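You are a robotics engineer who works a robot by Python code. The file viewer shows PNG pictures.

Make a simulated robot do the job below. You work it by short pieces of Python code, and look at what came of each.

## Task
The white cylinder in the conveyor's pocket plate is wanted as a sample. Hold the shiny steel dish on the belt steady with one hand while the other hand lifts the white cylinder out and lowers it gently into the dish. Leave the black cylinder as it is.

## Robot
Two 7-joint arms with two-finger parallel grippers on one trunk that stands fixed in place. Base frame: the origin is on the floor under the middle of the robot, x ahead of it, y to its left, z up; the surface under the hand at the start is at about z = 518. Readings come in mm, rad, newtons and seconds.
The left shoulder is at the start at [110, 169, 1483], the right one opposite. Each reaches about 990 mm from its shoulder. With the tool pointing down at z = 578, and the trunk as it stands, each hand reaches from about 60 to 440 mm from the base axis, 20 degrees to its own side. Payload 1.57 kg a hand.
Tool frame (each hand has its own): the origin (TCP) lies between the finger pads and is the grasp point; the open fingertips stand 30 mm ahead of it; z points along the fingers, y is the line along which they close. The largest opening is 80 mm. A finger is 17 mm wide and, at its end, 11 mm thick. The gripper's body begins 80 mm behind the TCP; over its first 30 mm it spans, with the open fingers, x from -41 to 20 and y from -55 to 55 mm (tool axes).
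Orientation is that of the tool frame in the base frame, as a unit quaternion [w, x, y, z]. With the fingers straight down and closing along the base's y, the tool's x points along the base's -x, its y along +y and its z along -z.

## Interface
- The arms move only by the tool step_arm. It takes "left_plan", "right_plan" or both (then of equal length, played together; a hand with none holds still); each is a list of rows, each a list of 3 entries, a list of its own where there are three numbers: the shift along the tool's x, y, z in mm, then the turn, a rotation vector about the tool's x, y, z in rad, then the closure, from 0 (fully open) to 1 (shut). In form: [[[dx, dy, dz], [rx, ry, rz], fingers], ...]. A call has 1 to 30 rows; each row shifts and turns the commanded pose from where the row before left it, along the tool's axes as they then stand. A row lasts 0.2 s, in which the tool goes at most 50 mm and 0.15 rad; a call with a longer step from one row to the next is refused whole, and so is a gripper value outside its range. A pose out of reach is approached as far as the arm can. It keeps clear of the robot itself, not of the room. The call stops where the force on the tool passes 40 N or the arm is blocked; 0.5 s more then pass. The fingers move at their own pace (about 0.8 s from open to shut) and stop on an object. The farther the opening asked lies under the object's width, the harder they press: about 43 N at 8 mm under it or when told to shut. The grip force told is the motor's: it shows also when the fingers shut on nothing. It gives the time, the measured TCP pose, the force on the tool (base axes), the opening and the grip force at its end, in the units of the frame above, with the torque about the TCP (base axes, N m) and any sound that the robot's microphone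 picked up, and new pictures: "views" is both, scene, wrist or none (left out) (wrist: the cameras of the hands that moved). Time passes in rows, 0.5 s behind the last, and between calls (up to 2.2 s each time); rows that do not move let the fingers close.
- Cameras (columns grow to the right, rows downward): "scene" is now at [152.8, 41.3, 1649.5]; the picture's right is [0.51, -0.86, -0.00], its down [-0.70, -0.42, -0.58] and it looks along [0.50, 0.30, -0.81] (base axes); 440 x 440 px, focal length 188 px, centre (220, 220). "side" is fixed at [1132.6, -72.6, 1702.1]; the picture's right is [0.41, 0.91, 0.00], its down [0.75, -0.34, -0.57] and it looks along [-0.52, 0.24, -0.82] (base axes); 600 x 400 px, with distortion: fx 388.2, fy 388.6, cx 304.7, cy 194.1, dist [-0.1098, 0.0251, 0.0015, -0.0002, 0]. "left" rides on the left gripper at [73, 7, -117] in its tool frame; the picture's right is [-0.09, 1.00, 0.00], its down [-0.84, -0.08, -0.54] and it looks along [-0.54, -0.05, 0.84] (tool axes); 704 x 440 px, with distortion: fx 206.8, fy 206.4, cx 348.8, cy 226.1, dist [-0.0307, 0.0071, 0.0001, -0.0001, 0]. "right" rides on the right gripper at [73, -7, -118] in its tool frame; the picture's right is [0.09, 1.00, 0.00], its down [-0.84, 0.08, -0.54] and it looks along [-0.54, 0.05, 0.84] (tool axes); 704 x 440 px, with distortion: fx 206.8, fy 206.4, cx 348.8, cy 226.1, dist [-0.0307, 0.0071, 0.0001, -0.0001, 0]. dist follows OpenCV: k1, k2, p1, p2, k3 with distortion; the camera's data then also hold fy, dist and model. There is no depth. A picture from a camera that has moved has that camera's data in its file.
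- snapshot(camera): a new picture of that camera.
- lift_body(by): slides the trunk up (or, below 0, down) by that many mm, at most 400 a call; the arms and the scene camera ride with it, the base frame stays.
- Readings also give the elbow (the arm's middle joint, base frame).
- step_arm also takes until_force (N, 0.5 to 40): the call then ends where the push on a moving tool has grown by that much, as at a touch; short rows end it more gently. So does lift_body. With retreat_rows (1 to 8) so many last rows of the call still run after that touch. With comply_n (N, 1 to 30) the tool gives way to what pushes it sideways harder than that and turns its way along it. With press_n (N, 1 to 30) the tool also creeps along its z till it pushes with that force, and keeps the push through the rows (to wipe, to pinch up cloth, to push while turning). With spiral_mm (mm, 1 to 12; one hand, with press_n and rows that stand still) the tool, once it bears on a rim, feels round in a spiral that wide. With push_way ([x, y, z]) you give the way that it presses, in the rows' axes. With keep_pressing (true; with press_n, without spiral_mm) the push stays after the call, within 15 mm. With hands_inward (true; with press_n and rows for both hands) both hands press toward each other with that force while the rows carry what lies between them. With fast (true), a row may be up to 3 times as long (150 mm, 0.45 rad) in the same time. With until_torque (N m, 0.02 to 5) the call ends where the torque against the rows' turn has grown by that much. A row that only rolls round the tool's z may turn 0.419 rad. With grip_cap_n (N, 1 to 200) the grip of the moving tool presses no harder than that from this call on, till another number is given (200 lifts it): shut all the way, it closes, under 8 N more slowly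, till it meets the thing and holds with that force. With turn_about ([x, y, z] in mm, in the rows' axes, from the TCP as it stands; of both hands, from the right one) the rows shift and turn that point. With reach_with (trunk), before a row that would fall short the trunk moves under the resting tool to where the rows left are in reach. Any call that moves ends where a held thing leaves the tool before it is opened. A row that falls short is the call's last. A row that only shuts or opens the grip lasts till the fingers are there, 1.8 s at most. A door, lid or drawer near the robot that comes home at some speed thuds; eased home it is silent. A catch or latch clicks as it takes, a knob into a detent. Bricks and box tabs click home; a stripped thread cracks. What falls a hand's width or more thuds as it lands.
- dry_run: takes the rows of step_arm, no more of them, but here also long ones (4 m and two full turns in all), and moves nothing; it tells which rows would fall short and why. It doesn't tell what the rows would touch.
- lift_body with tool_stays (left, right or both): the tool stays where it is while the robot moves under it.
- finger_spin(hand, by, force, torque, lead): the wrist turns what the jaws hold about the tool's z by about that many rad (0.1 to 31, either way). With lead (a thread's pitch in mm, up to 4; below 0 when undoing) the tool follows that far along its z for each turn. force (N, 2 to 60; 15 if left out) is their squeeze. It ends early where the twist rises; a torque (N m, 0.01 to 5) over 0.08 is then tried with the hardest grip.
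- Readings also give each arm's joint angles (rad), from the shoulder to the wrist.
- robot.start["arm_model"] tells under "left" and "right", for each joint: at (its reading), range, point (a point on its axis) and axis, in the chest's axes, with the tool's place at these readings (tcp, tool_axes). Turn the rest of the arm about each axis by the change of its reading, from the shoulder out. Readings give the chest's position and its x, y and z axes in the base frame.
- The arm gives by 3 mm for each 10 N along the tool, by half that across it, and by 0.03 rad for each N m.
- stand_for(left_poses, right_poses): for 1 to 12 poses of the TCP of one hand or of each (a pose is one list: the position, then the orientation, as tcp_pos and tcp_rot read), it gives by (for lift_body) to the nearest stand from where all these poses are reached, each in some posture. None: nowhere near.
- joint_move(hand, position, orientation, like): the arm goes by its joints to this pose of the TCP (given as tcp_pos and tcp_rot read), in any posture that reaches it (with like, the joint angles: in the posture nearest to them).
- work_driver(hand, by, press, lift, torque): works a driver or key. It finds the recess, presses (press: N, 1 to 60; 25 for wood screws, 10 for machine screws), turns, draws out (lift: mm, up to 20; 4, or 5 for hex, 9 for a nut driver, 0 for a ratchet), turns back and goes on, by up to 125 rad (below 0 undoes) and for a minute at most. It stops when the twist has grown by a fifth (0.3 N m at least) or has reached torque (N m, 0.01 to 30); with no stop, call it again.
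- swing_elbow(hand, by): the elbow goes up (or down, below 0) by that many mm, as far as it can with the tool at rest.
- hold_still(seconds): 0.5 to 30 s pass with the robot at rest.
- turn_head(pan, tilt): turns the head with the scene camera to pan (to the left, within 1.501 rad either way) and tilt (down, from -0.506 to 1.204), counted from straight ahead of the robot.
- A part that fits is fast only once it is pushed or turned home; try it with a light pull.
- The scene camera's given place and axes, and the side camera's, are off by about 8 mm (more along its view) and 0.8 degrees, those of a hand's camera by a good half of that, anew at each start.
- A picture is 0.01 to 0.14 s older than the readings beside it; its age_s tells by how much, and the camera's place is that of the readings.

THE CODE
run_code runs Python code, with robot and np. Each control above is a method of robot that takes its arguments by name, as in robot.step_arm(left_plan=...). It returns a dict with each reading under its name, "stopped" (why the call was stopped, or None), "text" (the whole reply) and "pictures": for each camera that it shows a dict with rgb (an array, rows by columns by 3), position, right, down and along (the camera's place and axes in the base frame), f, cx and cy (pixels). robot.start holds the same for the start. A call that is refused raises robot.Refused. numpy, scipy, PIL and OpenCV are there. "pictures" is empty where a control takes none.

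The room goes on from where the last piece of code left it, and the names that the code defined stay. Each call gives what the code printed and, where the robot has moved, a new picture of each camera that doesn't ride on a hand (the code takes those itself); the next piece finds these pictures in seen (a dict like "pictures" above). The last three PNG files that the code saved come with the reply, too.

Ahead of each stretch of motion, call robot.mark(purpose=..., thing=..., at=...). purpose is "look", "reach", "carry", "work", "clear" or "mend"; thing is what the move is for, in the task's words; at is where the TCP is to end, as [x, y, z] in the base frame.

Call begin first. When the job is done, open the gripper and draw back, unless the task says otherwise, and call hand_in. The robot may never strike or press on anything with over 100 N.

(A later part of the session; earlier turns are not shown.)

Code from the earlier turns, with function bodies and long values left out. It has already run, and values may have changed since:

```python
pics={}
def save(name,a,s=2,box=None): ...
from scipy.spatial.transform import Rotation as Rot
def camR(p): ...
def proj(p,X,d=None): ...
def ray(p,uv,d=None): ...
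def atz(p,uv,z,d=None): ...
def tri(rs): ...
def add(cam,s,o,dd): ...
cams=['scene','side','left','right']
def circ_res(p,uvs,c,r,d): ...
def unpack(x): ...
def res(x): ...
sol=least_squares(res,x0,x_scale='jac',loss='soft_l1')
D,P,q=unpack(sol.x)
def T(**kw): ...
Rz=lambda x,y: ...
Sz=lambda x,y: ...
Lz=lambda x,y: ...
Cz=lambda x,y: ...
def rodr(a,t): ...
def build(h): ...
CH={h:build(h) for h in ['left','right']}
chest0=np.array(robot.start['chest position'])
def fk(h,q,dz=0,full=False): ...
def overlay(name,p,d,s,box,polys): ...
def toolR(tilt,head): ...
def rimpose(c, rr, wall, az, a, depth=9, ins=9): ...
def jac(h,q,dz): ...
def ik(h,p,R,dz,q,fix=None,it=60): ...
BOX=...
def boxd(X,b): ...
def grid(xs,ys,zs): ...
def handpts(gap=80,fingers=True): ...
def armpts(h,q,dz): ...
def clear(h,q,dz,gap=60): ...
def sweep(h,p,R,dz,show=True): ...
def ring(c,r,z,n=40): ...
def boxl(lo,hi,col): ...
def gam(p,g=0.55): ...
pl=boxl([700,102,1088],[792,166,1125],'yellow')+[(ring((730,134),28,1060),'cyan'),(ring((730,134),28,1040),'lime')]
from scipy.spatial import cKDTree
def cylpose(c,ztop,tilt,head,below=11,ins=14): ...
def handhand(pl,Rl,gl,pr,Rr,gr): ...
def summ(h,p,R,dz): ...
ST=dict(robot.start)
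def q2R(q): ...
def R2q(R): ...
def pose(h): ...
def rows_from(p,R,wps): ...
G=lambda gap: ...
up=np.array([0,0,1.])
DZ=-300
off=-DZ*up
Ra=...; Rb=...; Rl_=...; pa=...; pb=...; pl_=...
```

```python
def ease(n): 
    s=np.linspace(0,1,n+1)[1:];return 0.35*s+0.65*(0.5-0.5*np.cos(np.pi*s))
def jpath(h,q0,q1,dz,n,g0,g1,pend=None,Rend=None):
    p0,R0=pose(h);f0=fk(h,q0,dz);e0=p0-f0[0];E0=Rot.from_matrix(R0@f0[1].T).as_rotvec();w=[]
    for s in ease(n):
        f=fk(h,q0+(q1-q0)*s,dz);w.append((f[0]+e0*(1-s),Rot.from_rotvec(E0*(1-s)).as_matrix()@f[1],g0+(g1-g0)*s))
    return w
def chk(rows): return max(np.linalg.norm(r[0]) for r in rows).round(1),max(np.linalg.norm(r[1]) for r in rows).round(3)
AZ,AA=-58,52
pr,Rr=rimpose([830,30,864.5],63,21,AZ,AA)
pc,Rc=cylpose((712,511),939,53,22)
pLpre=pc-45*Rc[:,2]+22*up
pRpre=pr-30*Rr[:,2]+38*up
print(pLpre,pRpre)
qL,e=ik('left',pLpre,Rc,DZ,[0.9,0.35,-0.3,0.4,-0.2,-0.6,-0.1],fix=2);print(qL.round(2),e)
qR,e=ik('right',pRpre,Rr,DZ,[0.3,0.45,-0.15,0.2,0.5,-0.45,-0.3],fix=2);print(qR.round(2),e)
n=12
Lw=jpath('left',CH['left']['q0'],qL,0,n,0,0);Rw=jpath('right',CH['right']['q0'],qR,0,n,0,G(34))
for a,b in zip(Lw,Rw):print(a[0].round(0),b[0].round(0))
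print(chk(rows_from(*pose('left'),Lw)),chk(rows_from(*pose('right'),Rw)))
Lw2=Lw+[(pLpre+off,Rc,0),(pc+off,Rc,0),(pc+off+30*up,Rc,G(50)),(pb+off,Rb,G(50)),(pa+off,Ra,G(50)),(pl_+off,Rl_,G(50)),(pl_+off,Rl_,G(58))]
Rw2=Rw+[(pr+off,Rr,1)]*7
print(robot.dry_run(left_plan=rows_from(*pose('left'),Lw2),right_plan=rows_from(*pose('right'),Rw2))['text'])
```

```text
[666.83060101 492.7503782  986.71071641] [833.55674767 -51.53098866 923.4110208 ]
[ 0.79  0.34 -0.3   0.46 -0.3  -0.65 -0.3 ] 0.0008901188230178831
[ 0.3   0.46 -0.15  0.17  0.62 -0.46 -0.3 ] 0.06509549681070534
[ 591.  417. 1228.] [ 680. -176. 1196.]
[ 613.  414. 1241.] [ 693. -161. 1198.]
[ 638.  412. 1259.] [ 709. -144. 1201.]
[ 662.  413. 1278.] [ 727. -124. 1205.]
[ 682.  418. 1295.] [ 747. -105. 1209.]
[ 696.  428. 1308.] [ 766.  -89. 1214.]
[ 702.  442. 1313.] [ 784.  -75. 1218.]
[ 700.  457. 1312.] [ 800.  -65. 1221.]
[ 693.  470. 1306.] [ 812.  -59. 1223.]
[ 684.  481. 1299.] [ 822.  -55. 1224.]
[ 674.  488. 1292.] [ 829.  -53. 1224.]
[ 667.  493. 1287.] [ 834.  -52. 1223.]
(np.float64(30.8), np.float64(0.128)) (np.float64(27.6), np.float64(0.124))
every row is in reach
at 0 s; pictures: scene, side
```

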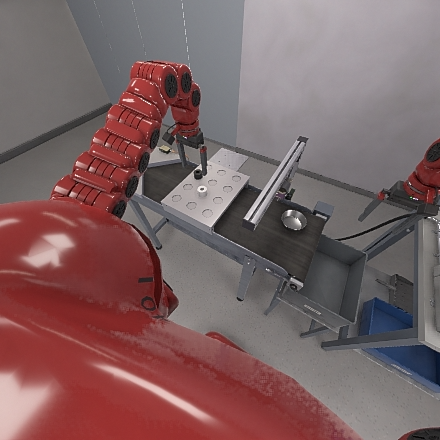

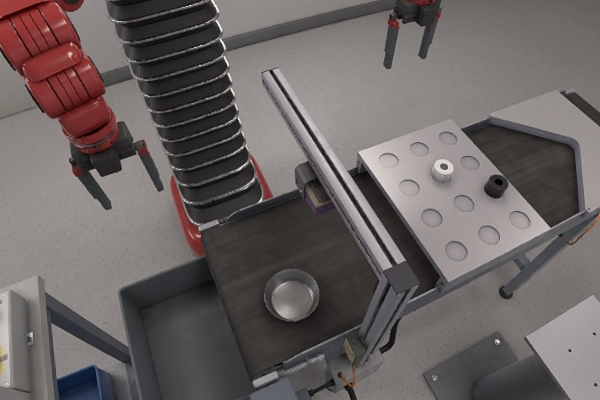

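```python
def slerp(Ra,Rb,s): return Rot.from_rotvec(Rot.from_matrix(Rb@Ra.T).as_rotvec()*s).as_matrix()@Ra
p0,R0=pose('left');p0r,R0r=pose('right')
pLpre=pc-38*Rc[:,2]+26*up
for k in(2,3):
    Lw=[];Rw=[]
    for s in ease(12):
        f=1-(1-s)**k
        Lw.append((p0+(pLpre+off-p0)*np.array([f,s,f]),slerp(R0,Rc,s),0))
        Rw.append((p0r+(pRpre+off-p0r)*s,slerp(R0r,Rr,s),G(34)*s))
    Lw2=Lw+[(pc+off,Rc,0),(pc+off+30*up,Rc,G(50)),(pb+off,Rb,G(50)),(pa+off,Ra,G(50)),(pl_+off,Rl_,G(50)),(pl_+off,Rl_,G(58))]
    Rw2=Rw+[(pr+off,Rr,1)]*6
    print(k,chk(rows_from(p0,R0,Lw)),chk(rows_from(p0r,R0r,Rw)),robot.dry_run(left_plan=rows_from(*pose('left'),Lw2),right_plan=rows_from(*pose('right'),Rw2))['text'])
    q=CH['left']['q0']
    for w in Lw:
        q,e=ik('left',w[0],w[1],0,q);print(q.round(2),round(e,1))
```

```text
2 (np.float64(18.9), np.float64(0.113)) (np.float64(24.1), np.float64(0.116)) every row is in reach
[ 1.41  0.65 -0.56  0.09  0.38 -0.68 -0.11] 0.0
[ 1.41  0.65 -0.56  0.1   0.38 -0.67 -0.09] 0.0
[ 1.43  0.64 -0.56  0.11  0.37 -0.65 -0.06] 0.0
[ 1.46  0.64 -0.58  0.11  0.35 -0.63 -0.03] 0.0
[ 1.51  0.64 -0.6   0.12  0.33 -0.6   0.01] 0.0
[ 1.53  0.6  -0.63  0.16  0.19 -0.59  0.03] 0.1
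[ 1.41  0.49 -0.63  0.24 -0.18 -0.64 -0.07] 0.1
[ 1.31  0.43 -0.63  0.29 -0.4  -0.64 -0.18] 0.0
[ 1.24  0.39 -0.63  0.33 -0.53 -0.63 -0.26] 0.1
[ 1.18  0.36 -0.63  0.36 -0.61 -0.61 -0.31] 0.0
[ 1.15  0.34 -0.63  0.37 -0.65 -0.59 -0.35] 0.2
[ 1.13  0.33 -0.63  0.39 -0.67 -0.57 -0.37] 0.0
3 (np.float64(21.8), np.float64(0.113)) (np.float64(24.1), np.float64(0.116)) every row is in reach
[ 1.38  0.65 -0.55  0.09  0.37 -0.68 -0.11] 0.7
[ 1.35  0.65 -0.53  0.09  0.37 -0.67 -0.1 ] 0.0
[ 1.34  0.65 -0.51  0.1   0.36 -0.65 -0.08] 0.0
[ 1.35  0.64 -0.52  0.11  0.35 -0.63 -0.05] 0.0
[ 1.4   0.64 -0.54  0.12  0.32 -0.61 -0.  ] 0.0
[ 1.48  0.63 -0.59  0.13  0.28 -0.58  0.04] 0.0
[ 1.5   0.56 -0.63  0.18  0.05 -0.59  0.04] 0.1
[ 1.35  0.45 -0.63  0.27 -0.32 -0.63 -0.12] 0.0
[ 1.25  0.39 -0.63  0.32 -0.51 -0.62 -0.23] 0.0
[ 1.19  0.36 -0.63  0.35 -0.6  -0.61 -0.31] 0.0
[ 1.15  0.34 -0.63  0.37 -0.65 -0.59 -0.35] 0.2
[ 1.13  0.33 -0.63  0.39 -0.67 -0.57 -0.37] 0.0
at 0 s; pictures: scene, side
```

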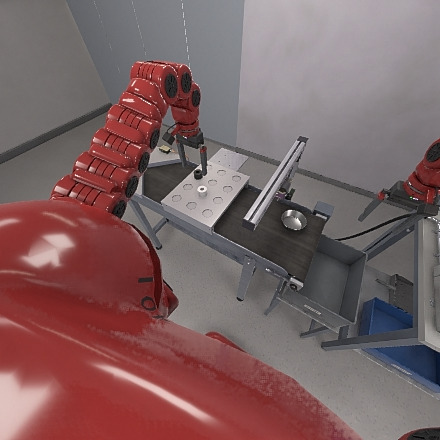

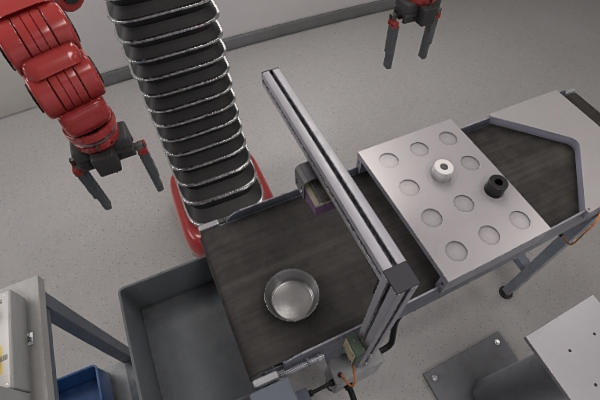

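```python
LOG=[]
def upd(r,show=True):
    ST.update({k:v for k,v in r.items() if k not in('pictures',)});LOG.append(r)
    if show: print(r['text'])
    return r
robot.mark(purpose='reach',thing='steel dish (right hand) and white cylinder (left hand)',at=[float(v) for v in pRpre+off])
r=upd(robot.step_arm(left_plan=rows_from(p0,R0,Lw),right_plan=rows_from(p0r,R0r,Rw),views='wrist'))
V1=r['pictures']
CMD={'left':Lw[-1][:2],'right':Rw[-1][:2]}
def dzn(): return ST['chest position'][2]-chest0[2]
for h in CH:
    q=np.array(ST[h+'_joint angles']);print(h,fk(h,q,dzn())[0].round(1),pose(h)[0],CMD[h][0].round(1),Rot.from_matrix(pose(h)[1]@CMD[h][1].T).as_rotvec().round(3))
    for d in(0,-100,-200,-300):print(d,clear(h,q,dzn()+d))
save('l.png',V1['left']['rgb']);save('r.png',V1['right']['rgb'])
```

```text
t: 4.2
left_tcp_pos: [670.7, 495.4, 1287.7]
left_tcp_rot: [0.441, -0.168, 0.878, 0.084]
left_wrist_force: [-0.4, 0.4, 0.8]
left_wrist_torque: [0.0, -0.01, 0.03]
left_finger_gap: 79.9
left_finger_force: 0.0
left_joint angles: [1.065, 0.325, -0.597, 0.412, -0.661, -0.592, -0.414]
left_elbow: [398.4, 306.1, 1303.2]
right_tcp_pos: [831.4, -52.5, 1224.8]
right_tcp_rot: [0.37, -0.167, 0.871, 0.278]
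right_wrist_force: [-0.6, -0.1, 0.8]
right_wrist_torque: [-0.04, 0.01, -0.03]
right_finger_gap: 34.2
right_finger_force: 0.0
right_joint angles: [0.571, 0.487, -0.33, 0.117, 0.581, -0.41, -0.307]
right_elbow: [502.6, -234.4, 1324.3]
left joints allow a turn about the tool's z of: [2.618, -3.316]
right joints allow a turn about the tool's z of: [3.665, -2.618]
trunk travel left (down, up): [-796.0, 94.0]
chest position: [4.1, 0.7, 1398.5]
chest axes: [[1.0, 0.0, -0.0032], [0.0, 1.0, -0.0004], [0.0032, 0.0004, 1.0]]
head pan, tilt: [0.536, 0.949]
left [ 665.4  493.7 1292. ] [ 670.7  495.4 1287.7] [ 672.   494.8 1286.5] [ 0.002 -0.006 -0.006]
0 {'beam': 126, 'scan': 311, 'post': 448, 'plate': 359, 'belt': 430, 'rail': 396, 'black': 444, 'lens': 354}
-100 {'beam': 104, 'scan': 268, 'post': 419, 'plate': 274, 'belt': 342, 'rail': 309, 'black': 361, 'lens': 298}
-200 {'beam': 106, 'scan': 257, 'post': 411, 'plate': 176, 'belt': 256, 'rail': 226, 'black': 288, 'lens': 269}
-300 {'beam': 144, 'scan': 257, 'post': 411, 'plate': 76, 'belt': 156, 'rail': 128, 'black': 229, 'lens': 267}
right [ 827.9  -54.3 1228.9] [ 831.4  -52.5 1224.8] [ 833.6  -51.5 1223.4] [ 0.003 -0.001  0.001]
0 {'beam': 202, 'scan': 202, 'post': 288, 'plate': 556, 'belt': 386, 'rail': 387, 'black': 732, 'lens': 250}
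-100 {'beam': 180, 'scan': 158, 'post': 258, 'plate': 494, 'belt': 286, 'rail': 296, 'black': 691, 'lens': 187}
-200 {'beam': 179, 'scan': 150, 'post': 256, 'plate': 446, 'belt': 187, 'rail': 210, 'black': 663, 'lens': 162}
-300 {'beam': 216, 'scan': 162, 'post': 256, 'plate': 416, 'belt': 88, 'rail': 133, 'black': 647, 'lens': 163}
at 4 s; pictures: scene, side, l.png, r.png
```

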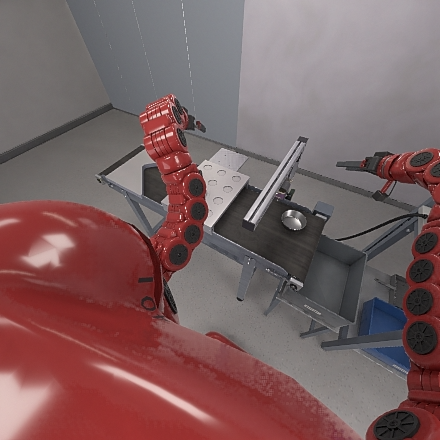

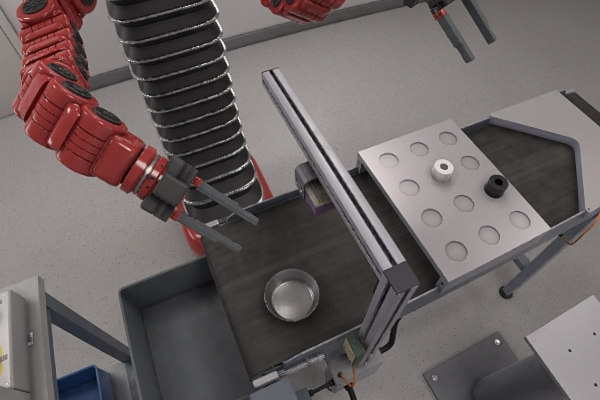

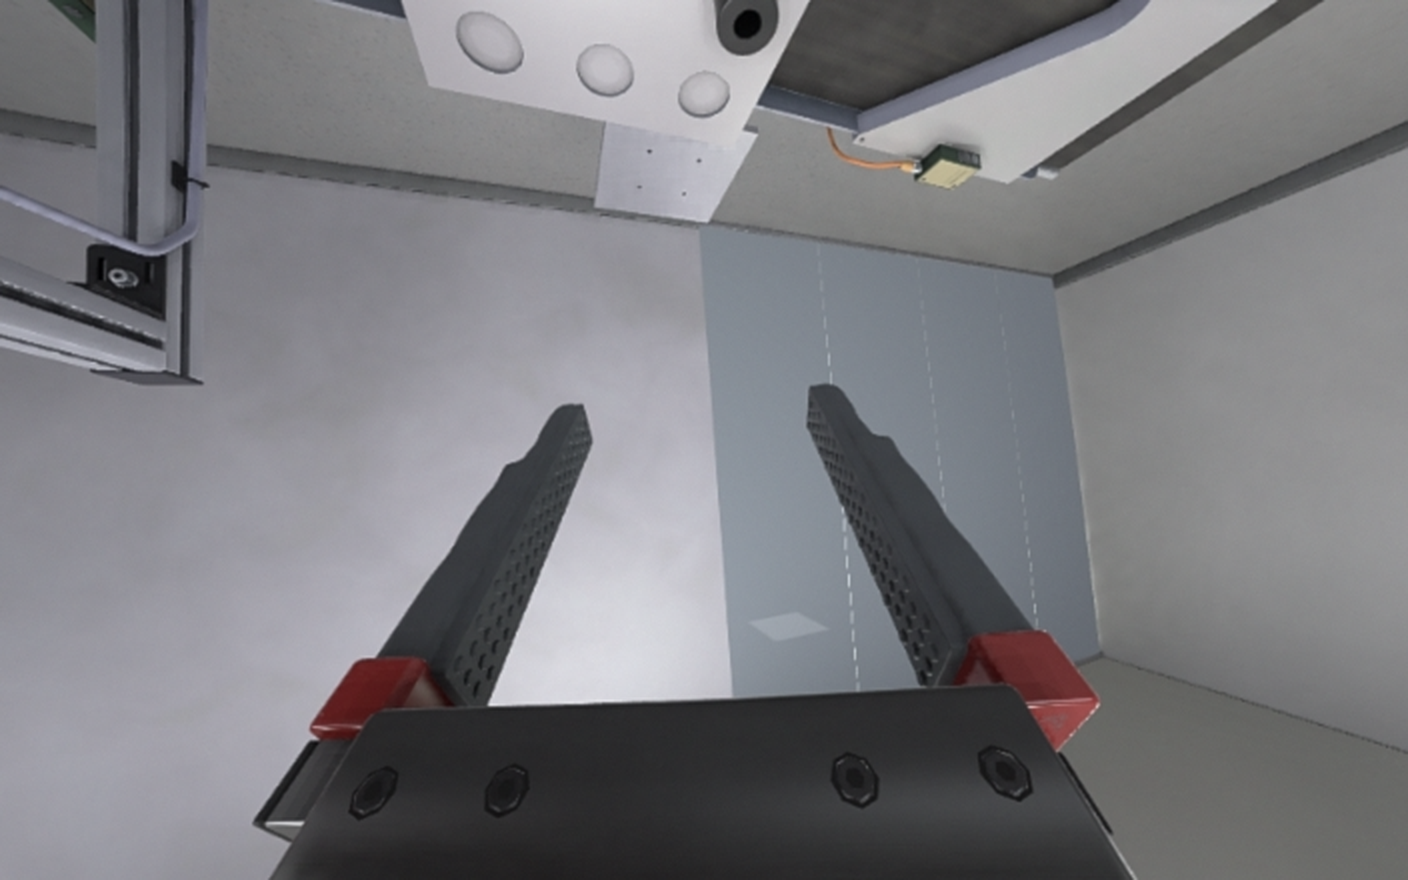

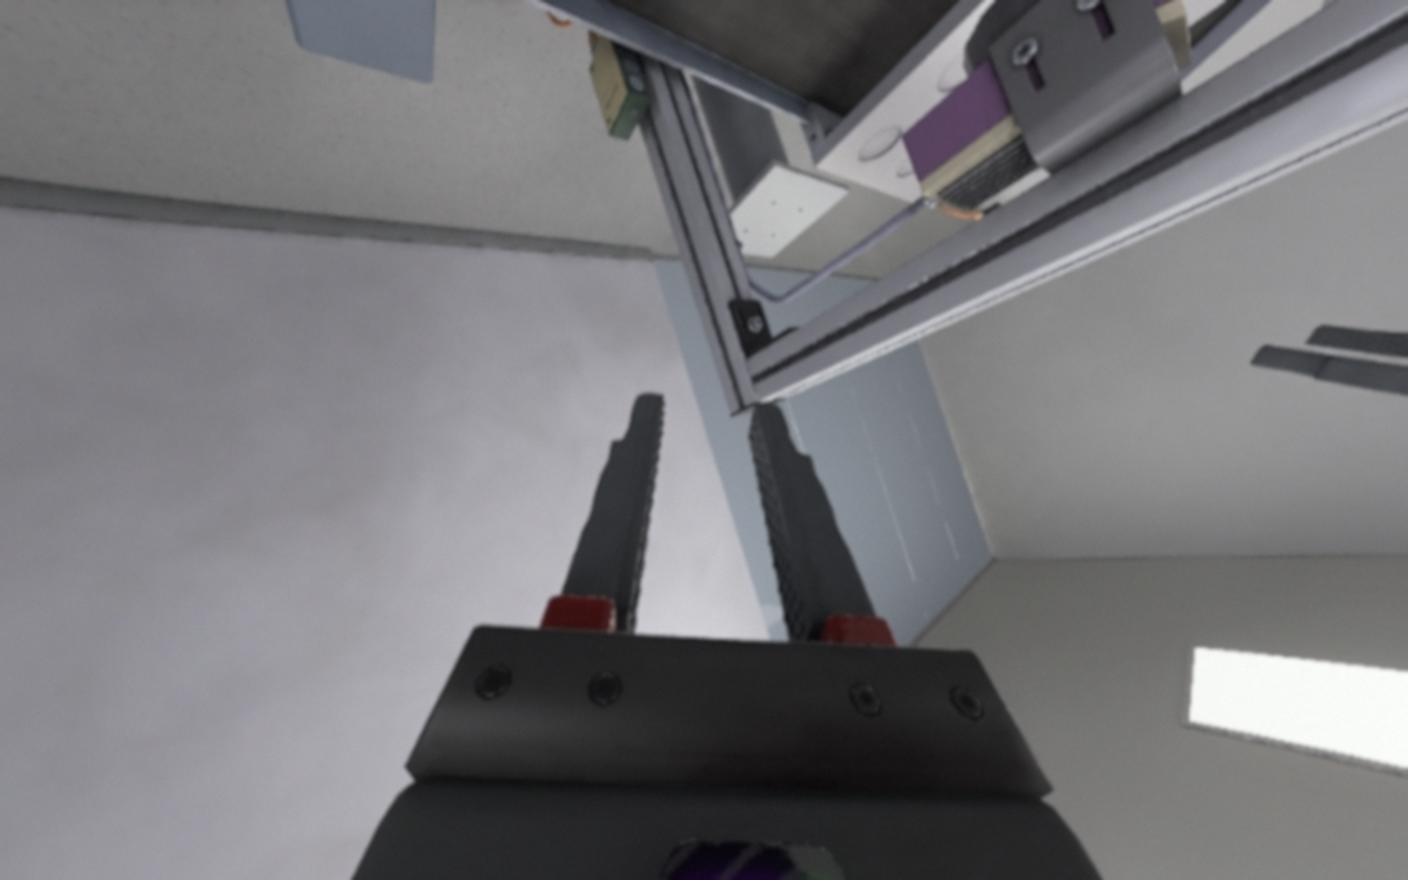

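```python
robot.mark(purpose='reach',thing='steel dish (right hand) and white cylinder (left hand)',at=[float(v) for v in pRpre])
r=upd(robot.lift_body(by=-300))
V2={c:robot.snapshot(camera=c)['pictures'][c] for c in cams}
S2=dict(ST)
save('l.png',V2['left']['rgb']);save('r.png',V2['right']['rgb']);save('s.png',V2['side']['rgb'],2.5)
```

```text
t: 8.4
left_tcp_pos: [669.8, 493.8, 989.4]
left_tcp_rot: [0.44, -0.172, 0.877, 0.086]
left_wrist_force: [-0.9, 0.4, 0.7]
left_wrist_torque: [-0.01, -0.04, 0.01]
left_finger_gap: 79.9
left_finger_force: 0.0
left_joint angles: [1.031, 0.332, -0.567, 0.417, -0.637, -0.6, -0.394]
left_elbow: [404.3, 307.3, 1001.2]
right_tcp_pos: [831.9, -51.7, 925.2]
right_tcp_rot: [0.37, -0.167, 0.871, 0.277]
right_wrist_force: [0.5, -0.2, -0.1]
right_wrist_torque: [-0.01, -0.04, 0.0]
right_finger_gap: 34.2
right_finger_force: 0.1
right_joint angles: [0.565, 0.49, -0.328, 0.115, 0.588, -0.41, -0.304]
right_elbow: [503.0, -234.4, 1022.7]
trunk travel left (down, up): [-496.0, 394.0]
chest position: [4.5, -0.4, 1095.0]
chest axes: [[1.0, 0.0, -0.0032], [0.0, 1.0, -0.0005], [0.0032, 0.0005, 1.0]]
head pan, tilt: [0.536, 0.949]
at 8 s; pictures: scene, side, l.png, r.png, s.png
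```

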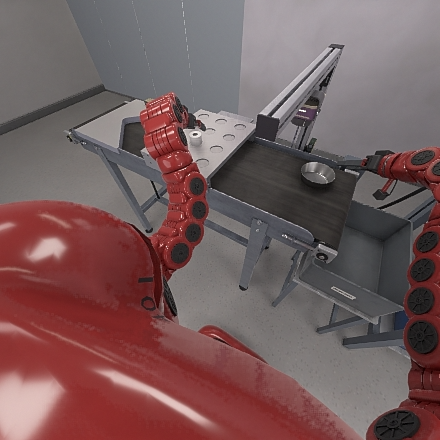

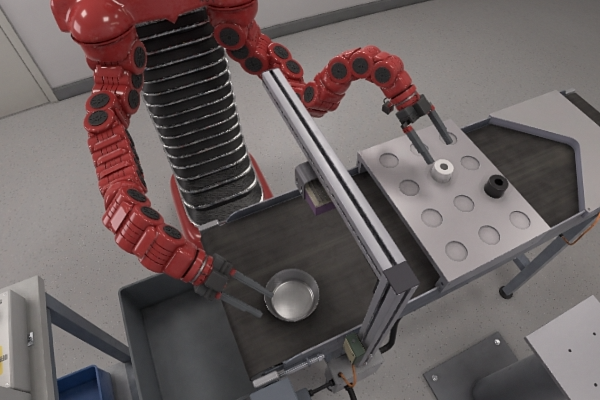

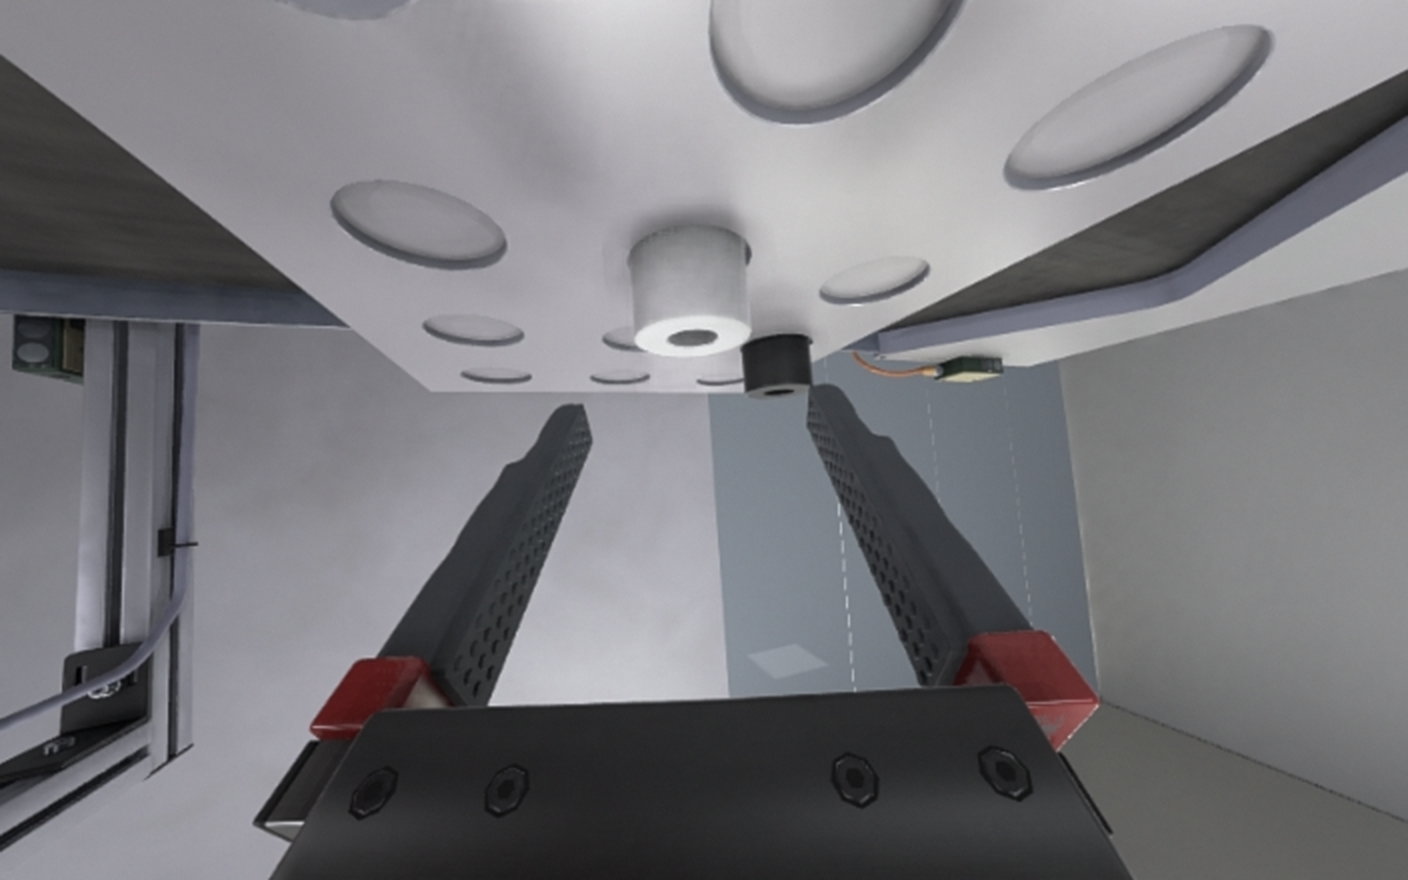

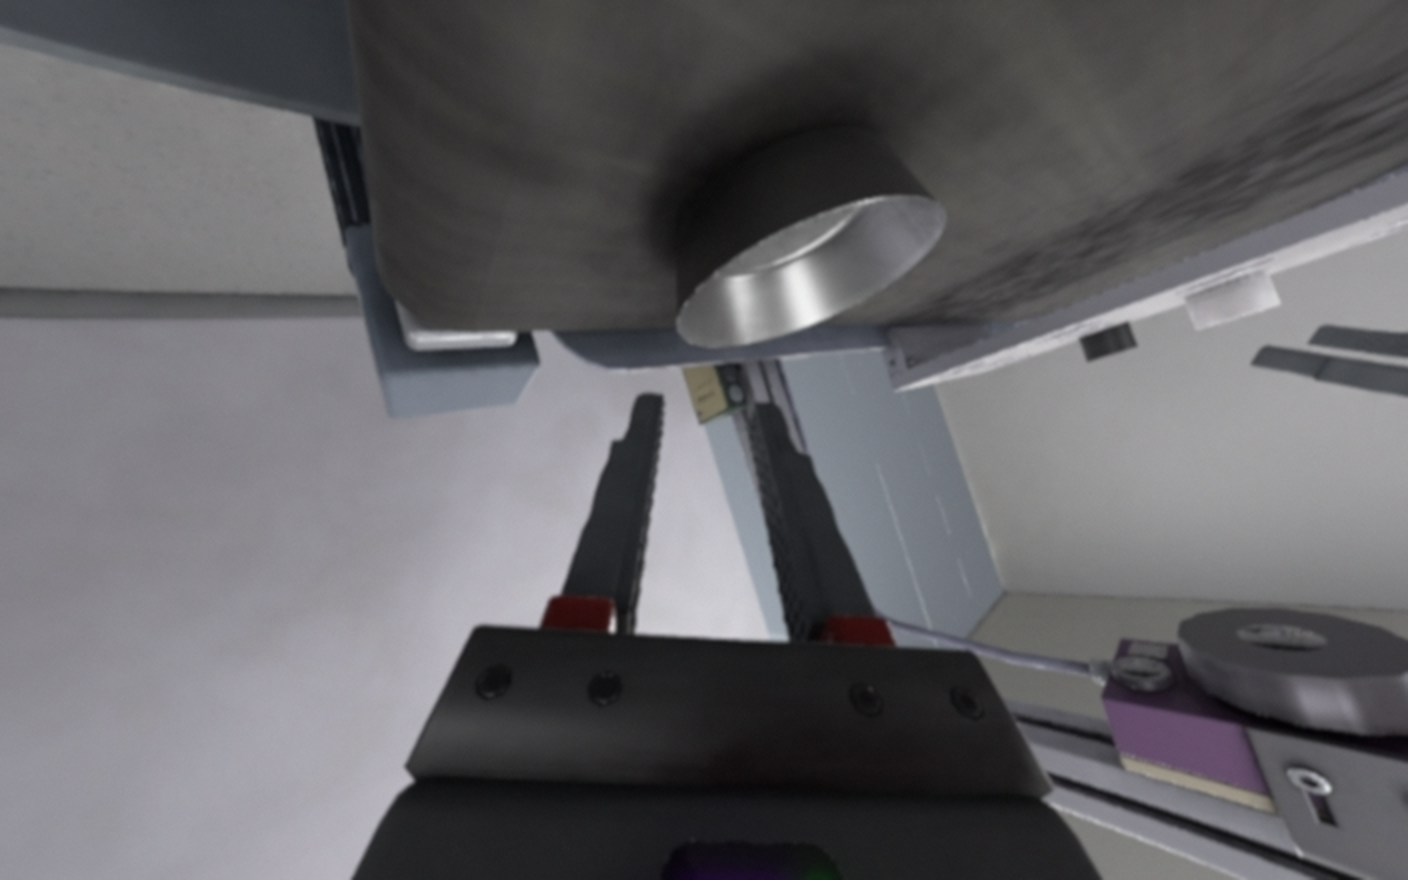

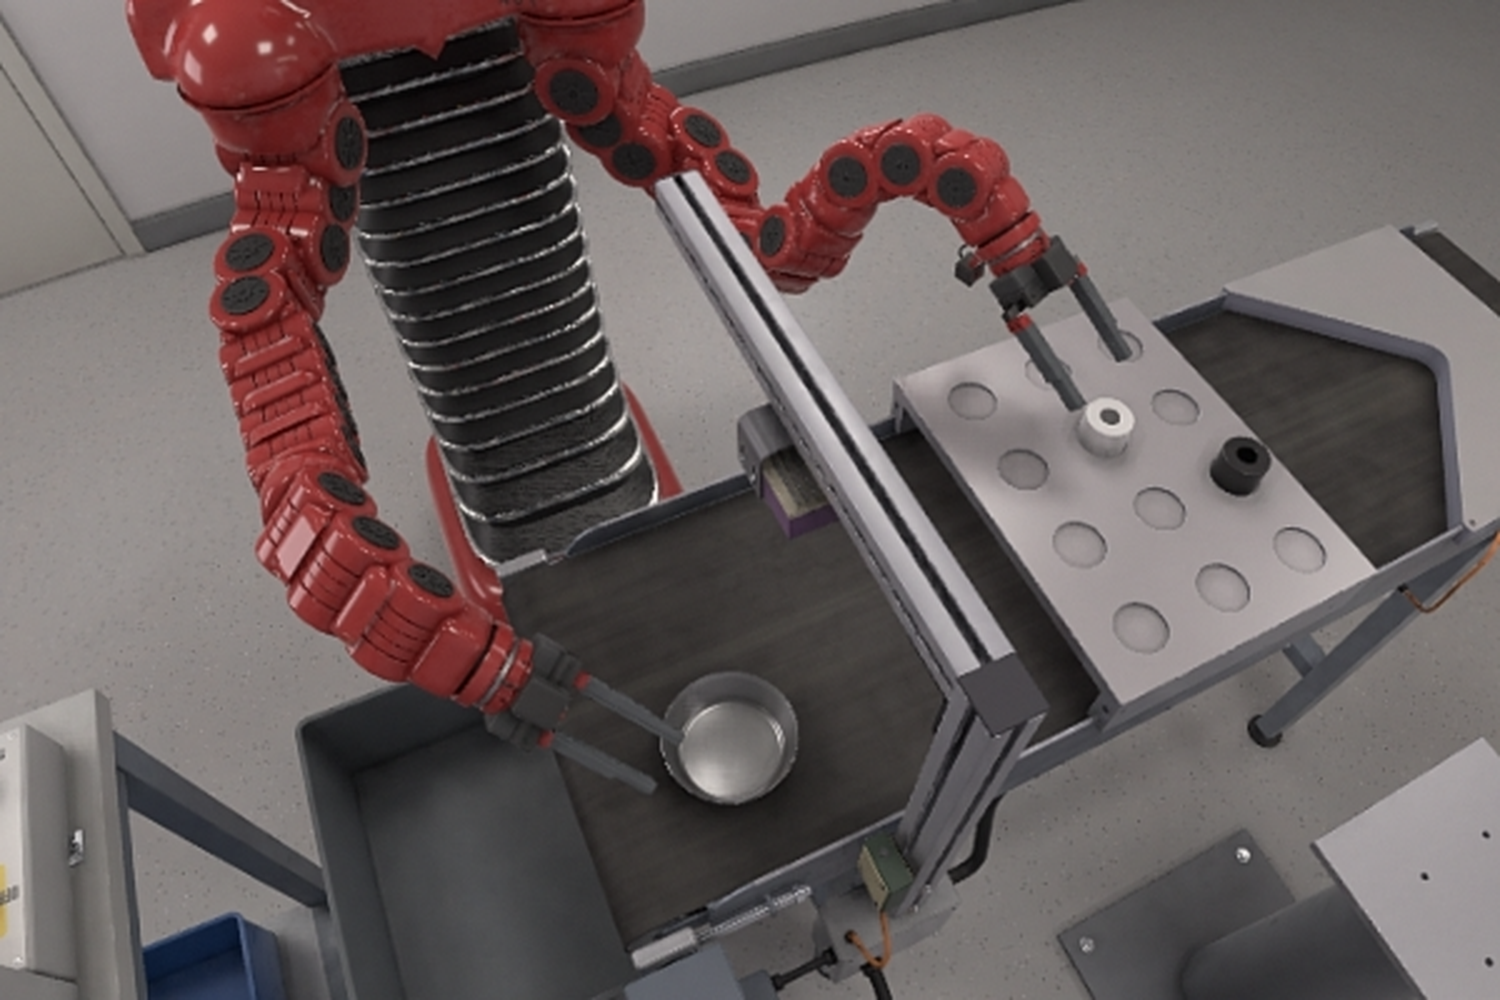

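```python
def fingl(h,S,gap):
    p=np.array(S[h+'_tcp_pos']);R=q2R(S[h+'_tcp_rot']);o=[]
    for sg in(-1,1):
        y=sg*gap/2
        o.append((np.array([[8.5,y,-60],[8.5,y,30],[-8.5,y,30],[-8.5,y,-60]])@R.T+p,'red'))
        o.append((np.array([[8.5,y,30],[8.5,y+sg*11,30],[8.5,y+sg*11,0]])@R.T+p,'red'))
    return o
dish=[(ring(q_[:2],q_[3],q_[2],80),'yellow') for q_ in [unpack(sol.x)[2]]]+[(ring((829.8,30.1),48.2,826.6,80),'cyan')]
overlay('a.png',gam(V2['right'],0.6),D['right'],8,(305,45,485,245),dish+fingl('right',S2,34.2))
overlay('b.png',V2['left'],D['left'],7,(250,80,460,260),[(ring((712.1,510.9),25,939),'yellow'),(ring((712,513),27,903.5),'cyan')]+fingl('left',S2,79.9))
overlay('c.png',gam(V2['scene'],0.7),D['scene'],12,(280,90,390,200),dish+fingl('right',S2,34.2))
```

```text
at 8 s; pictures: a.png, b.png, c.png
```

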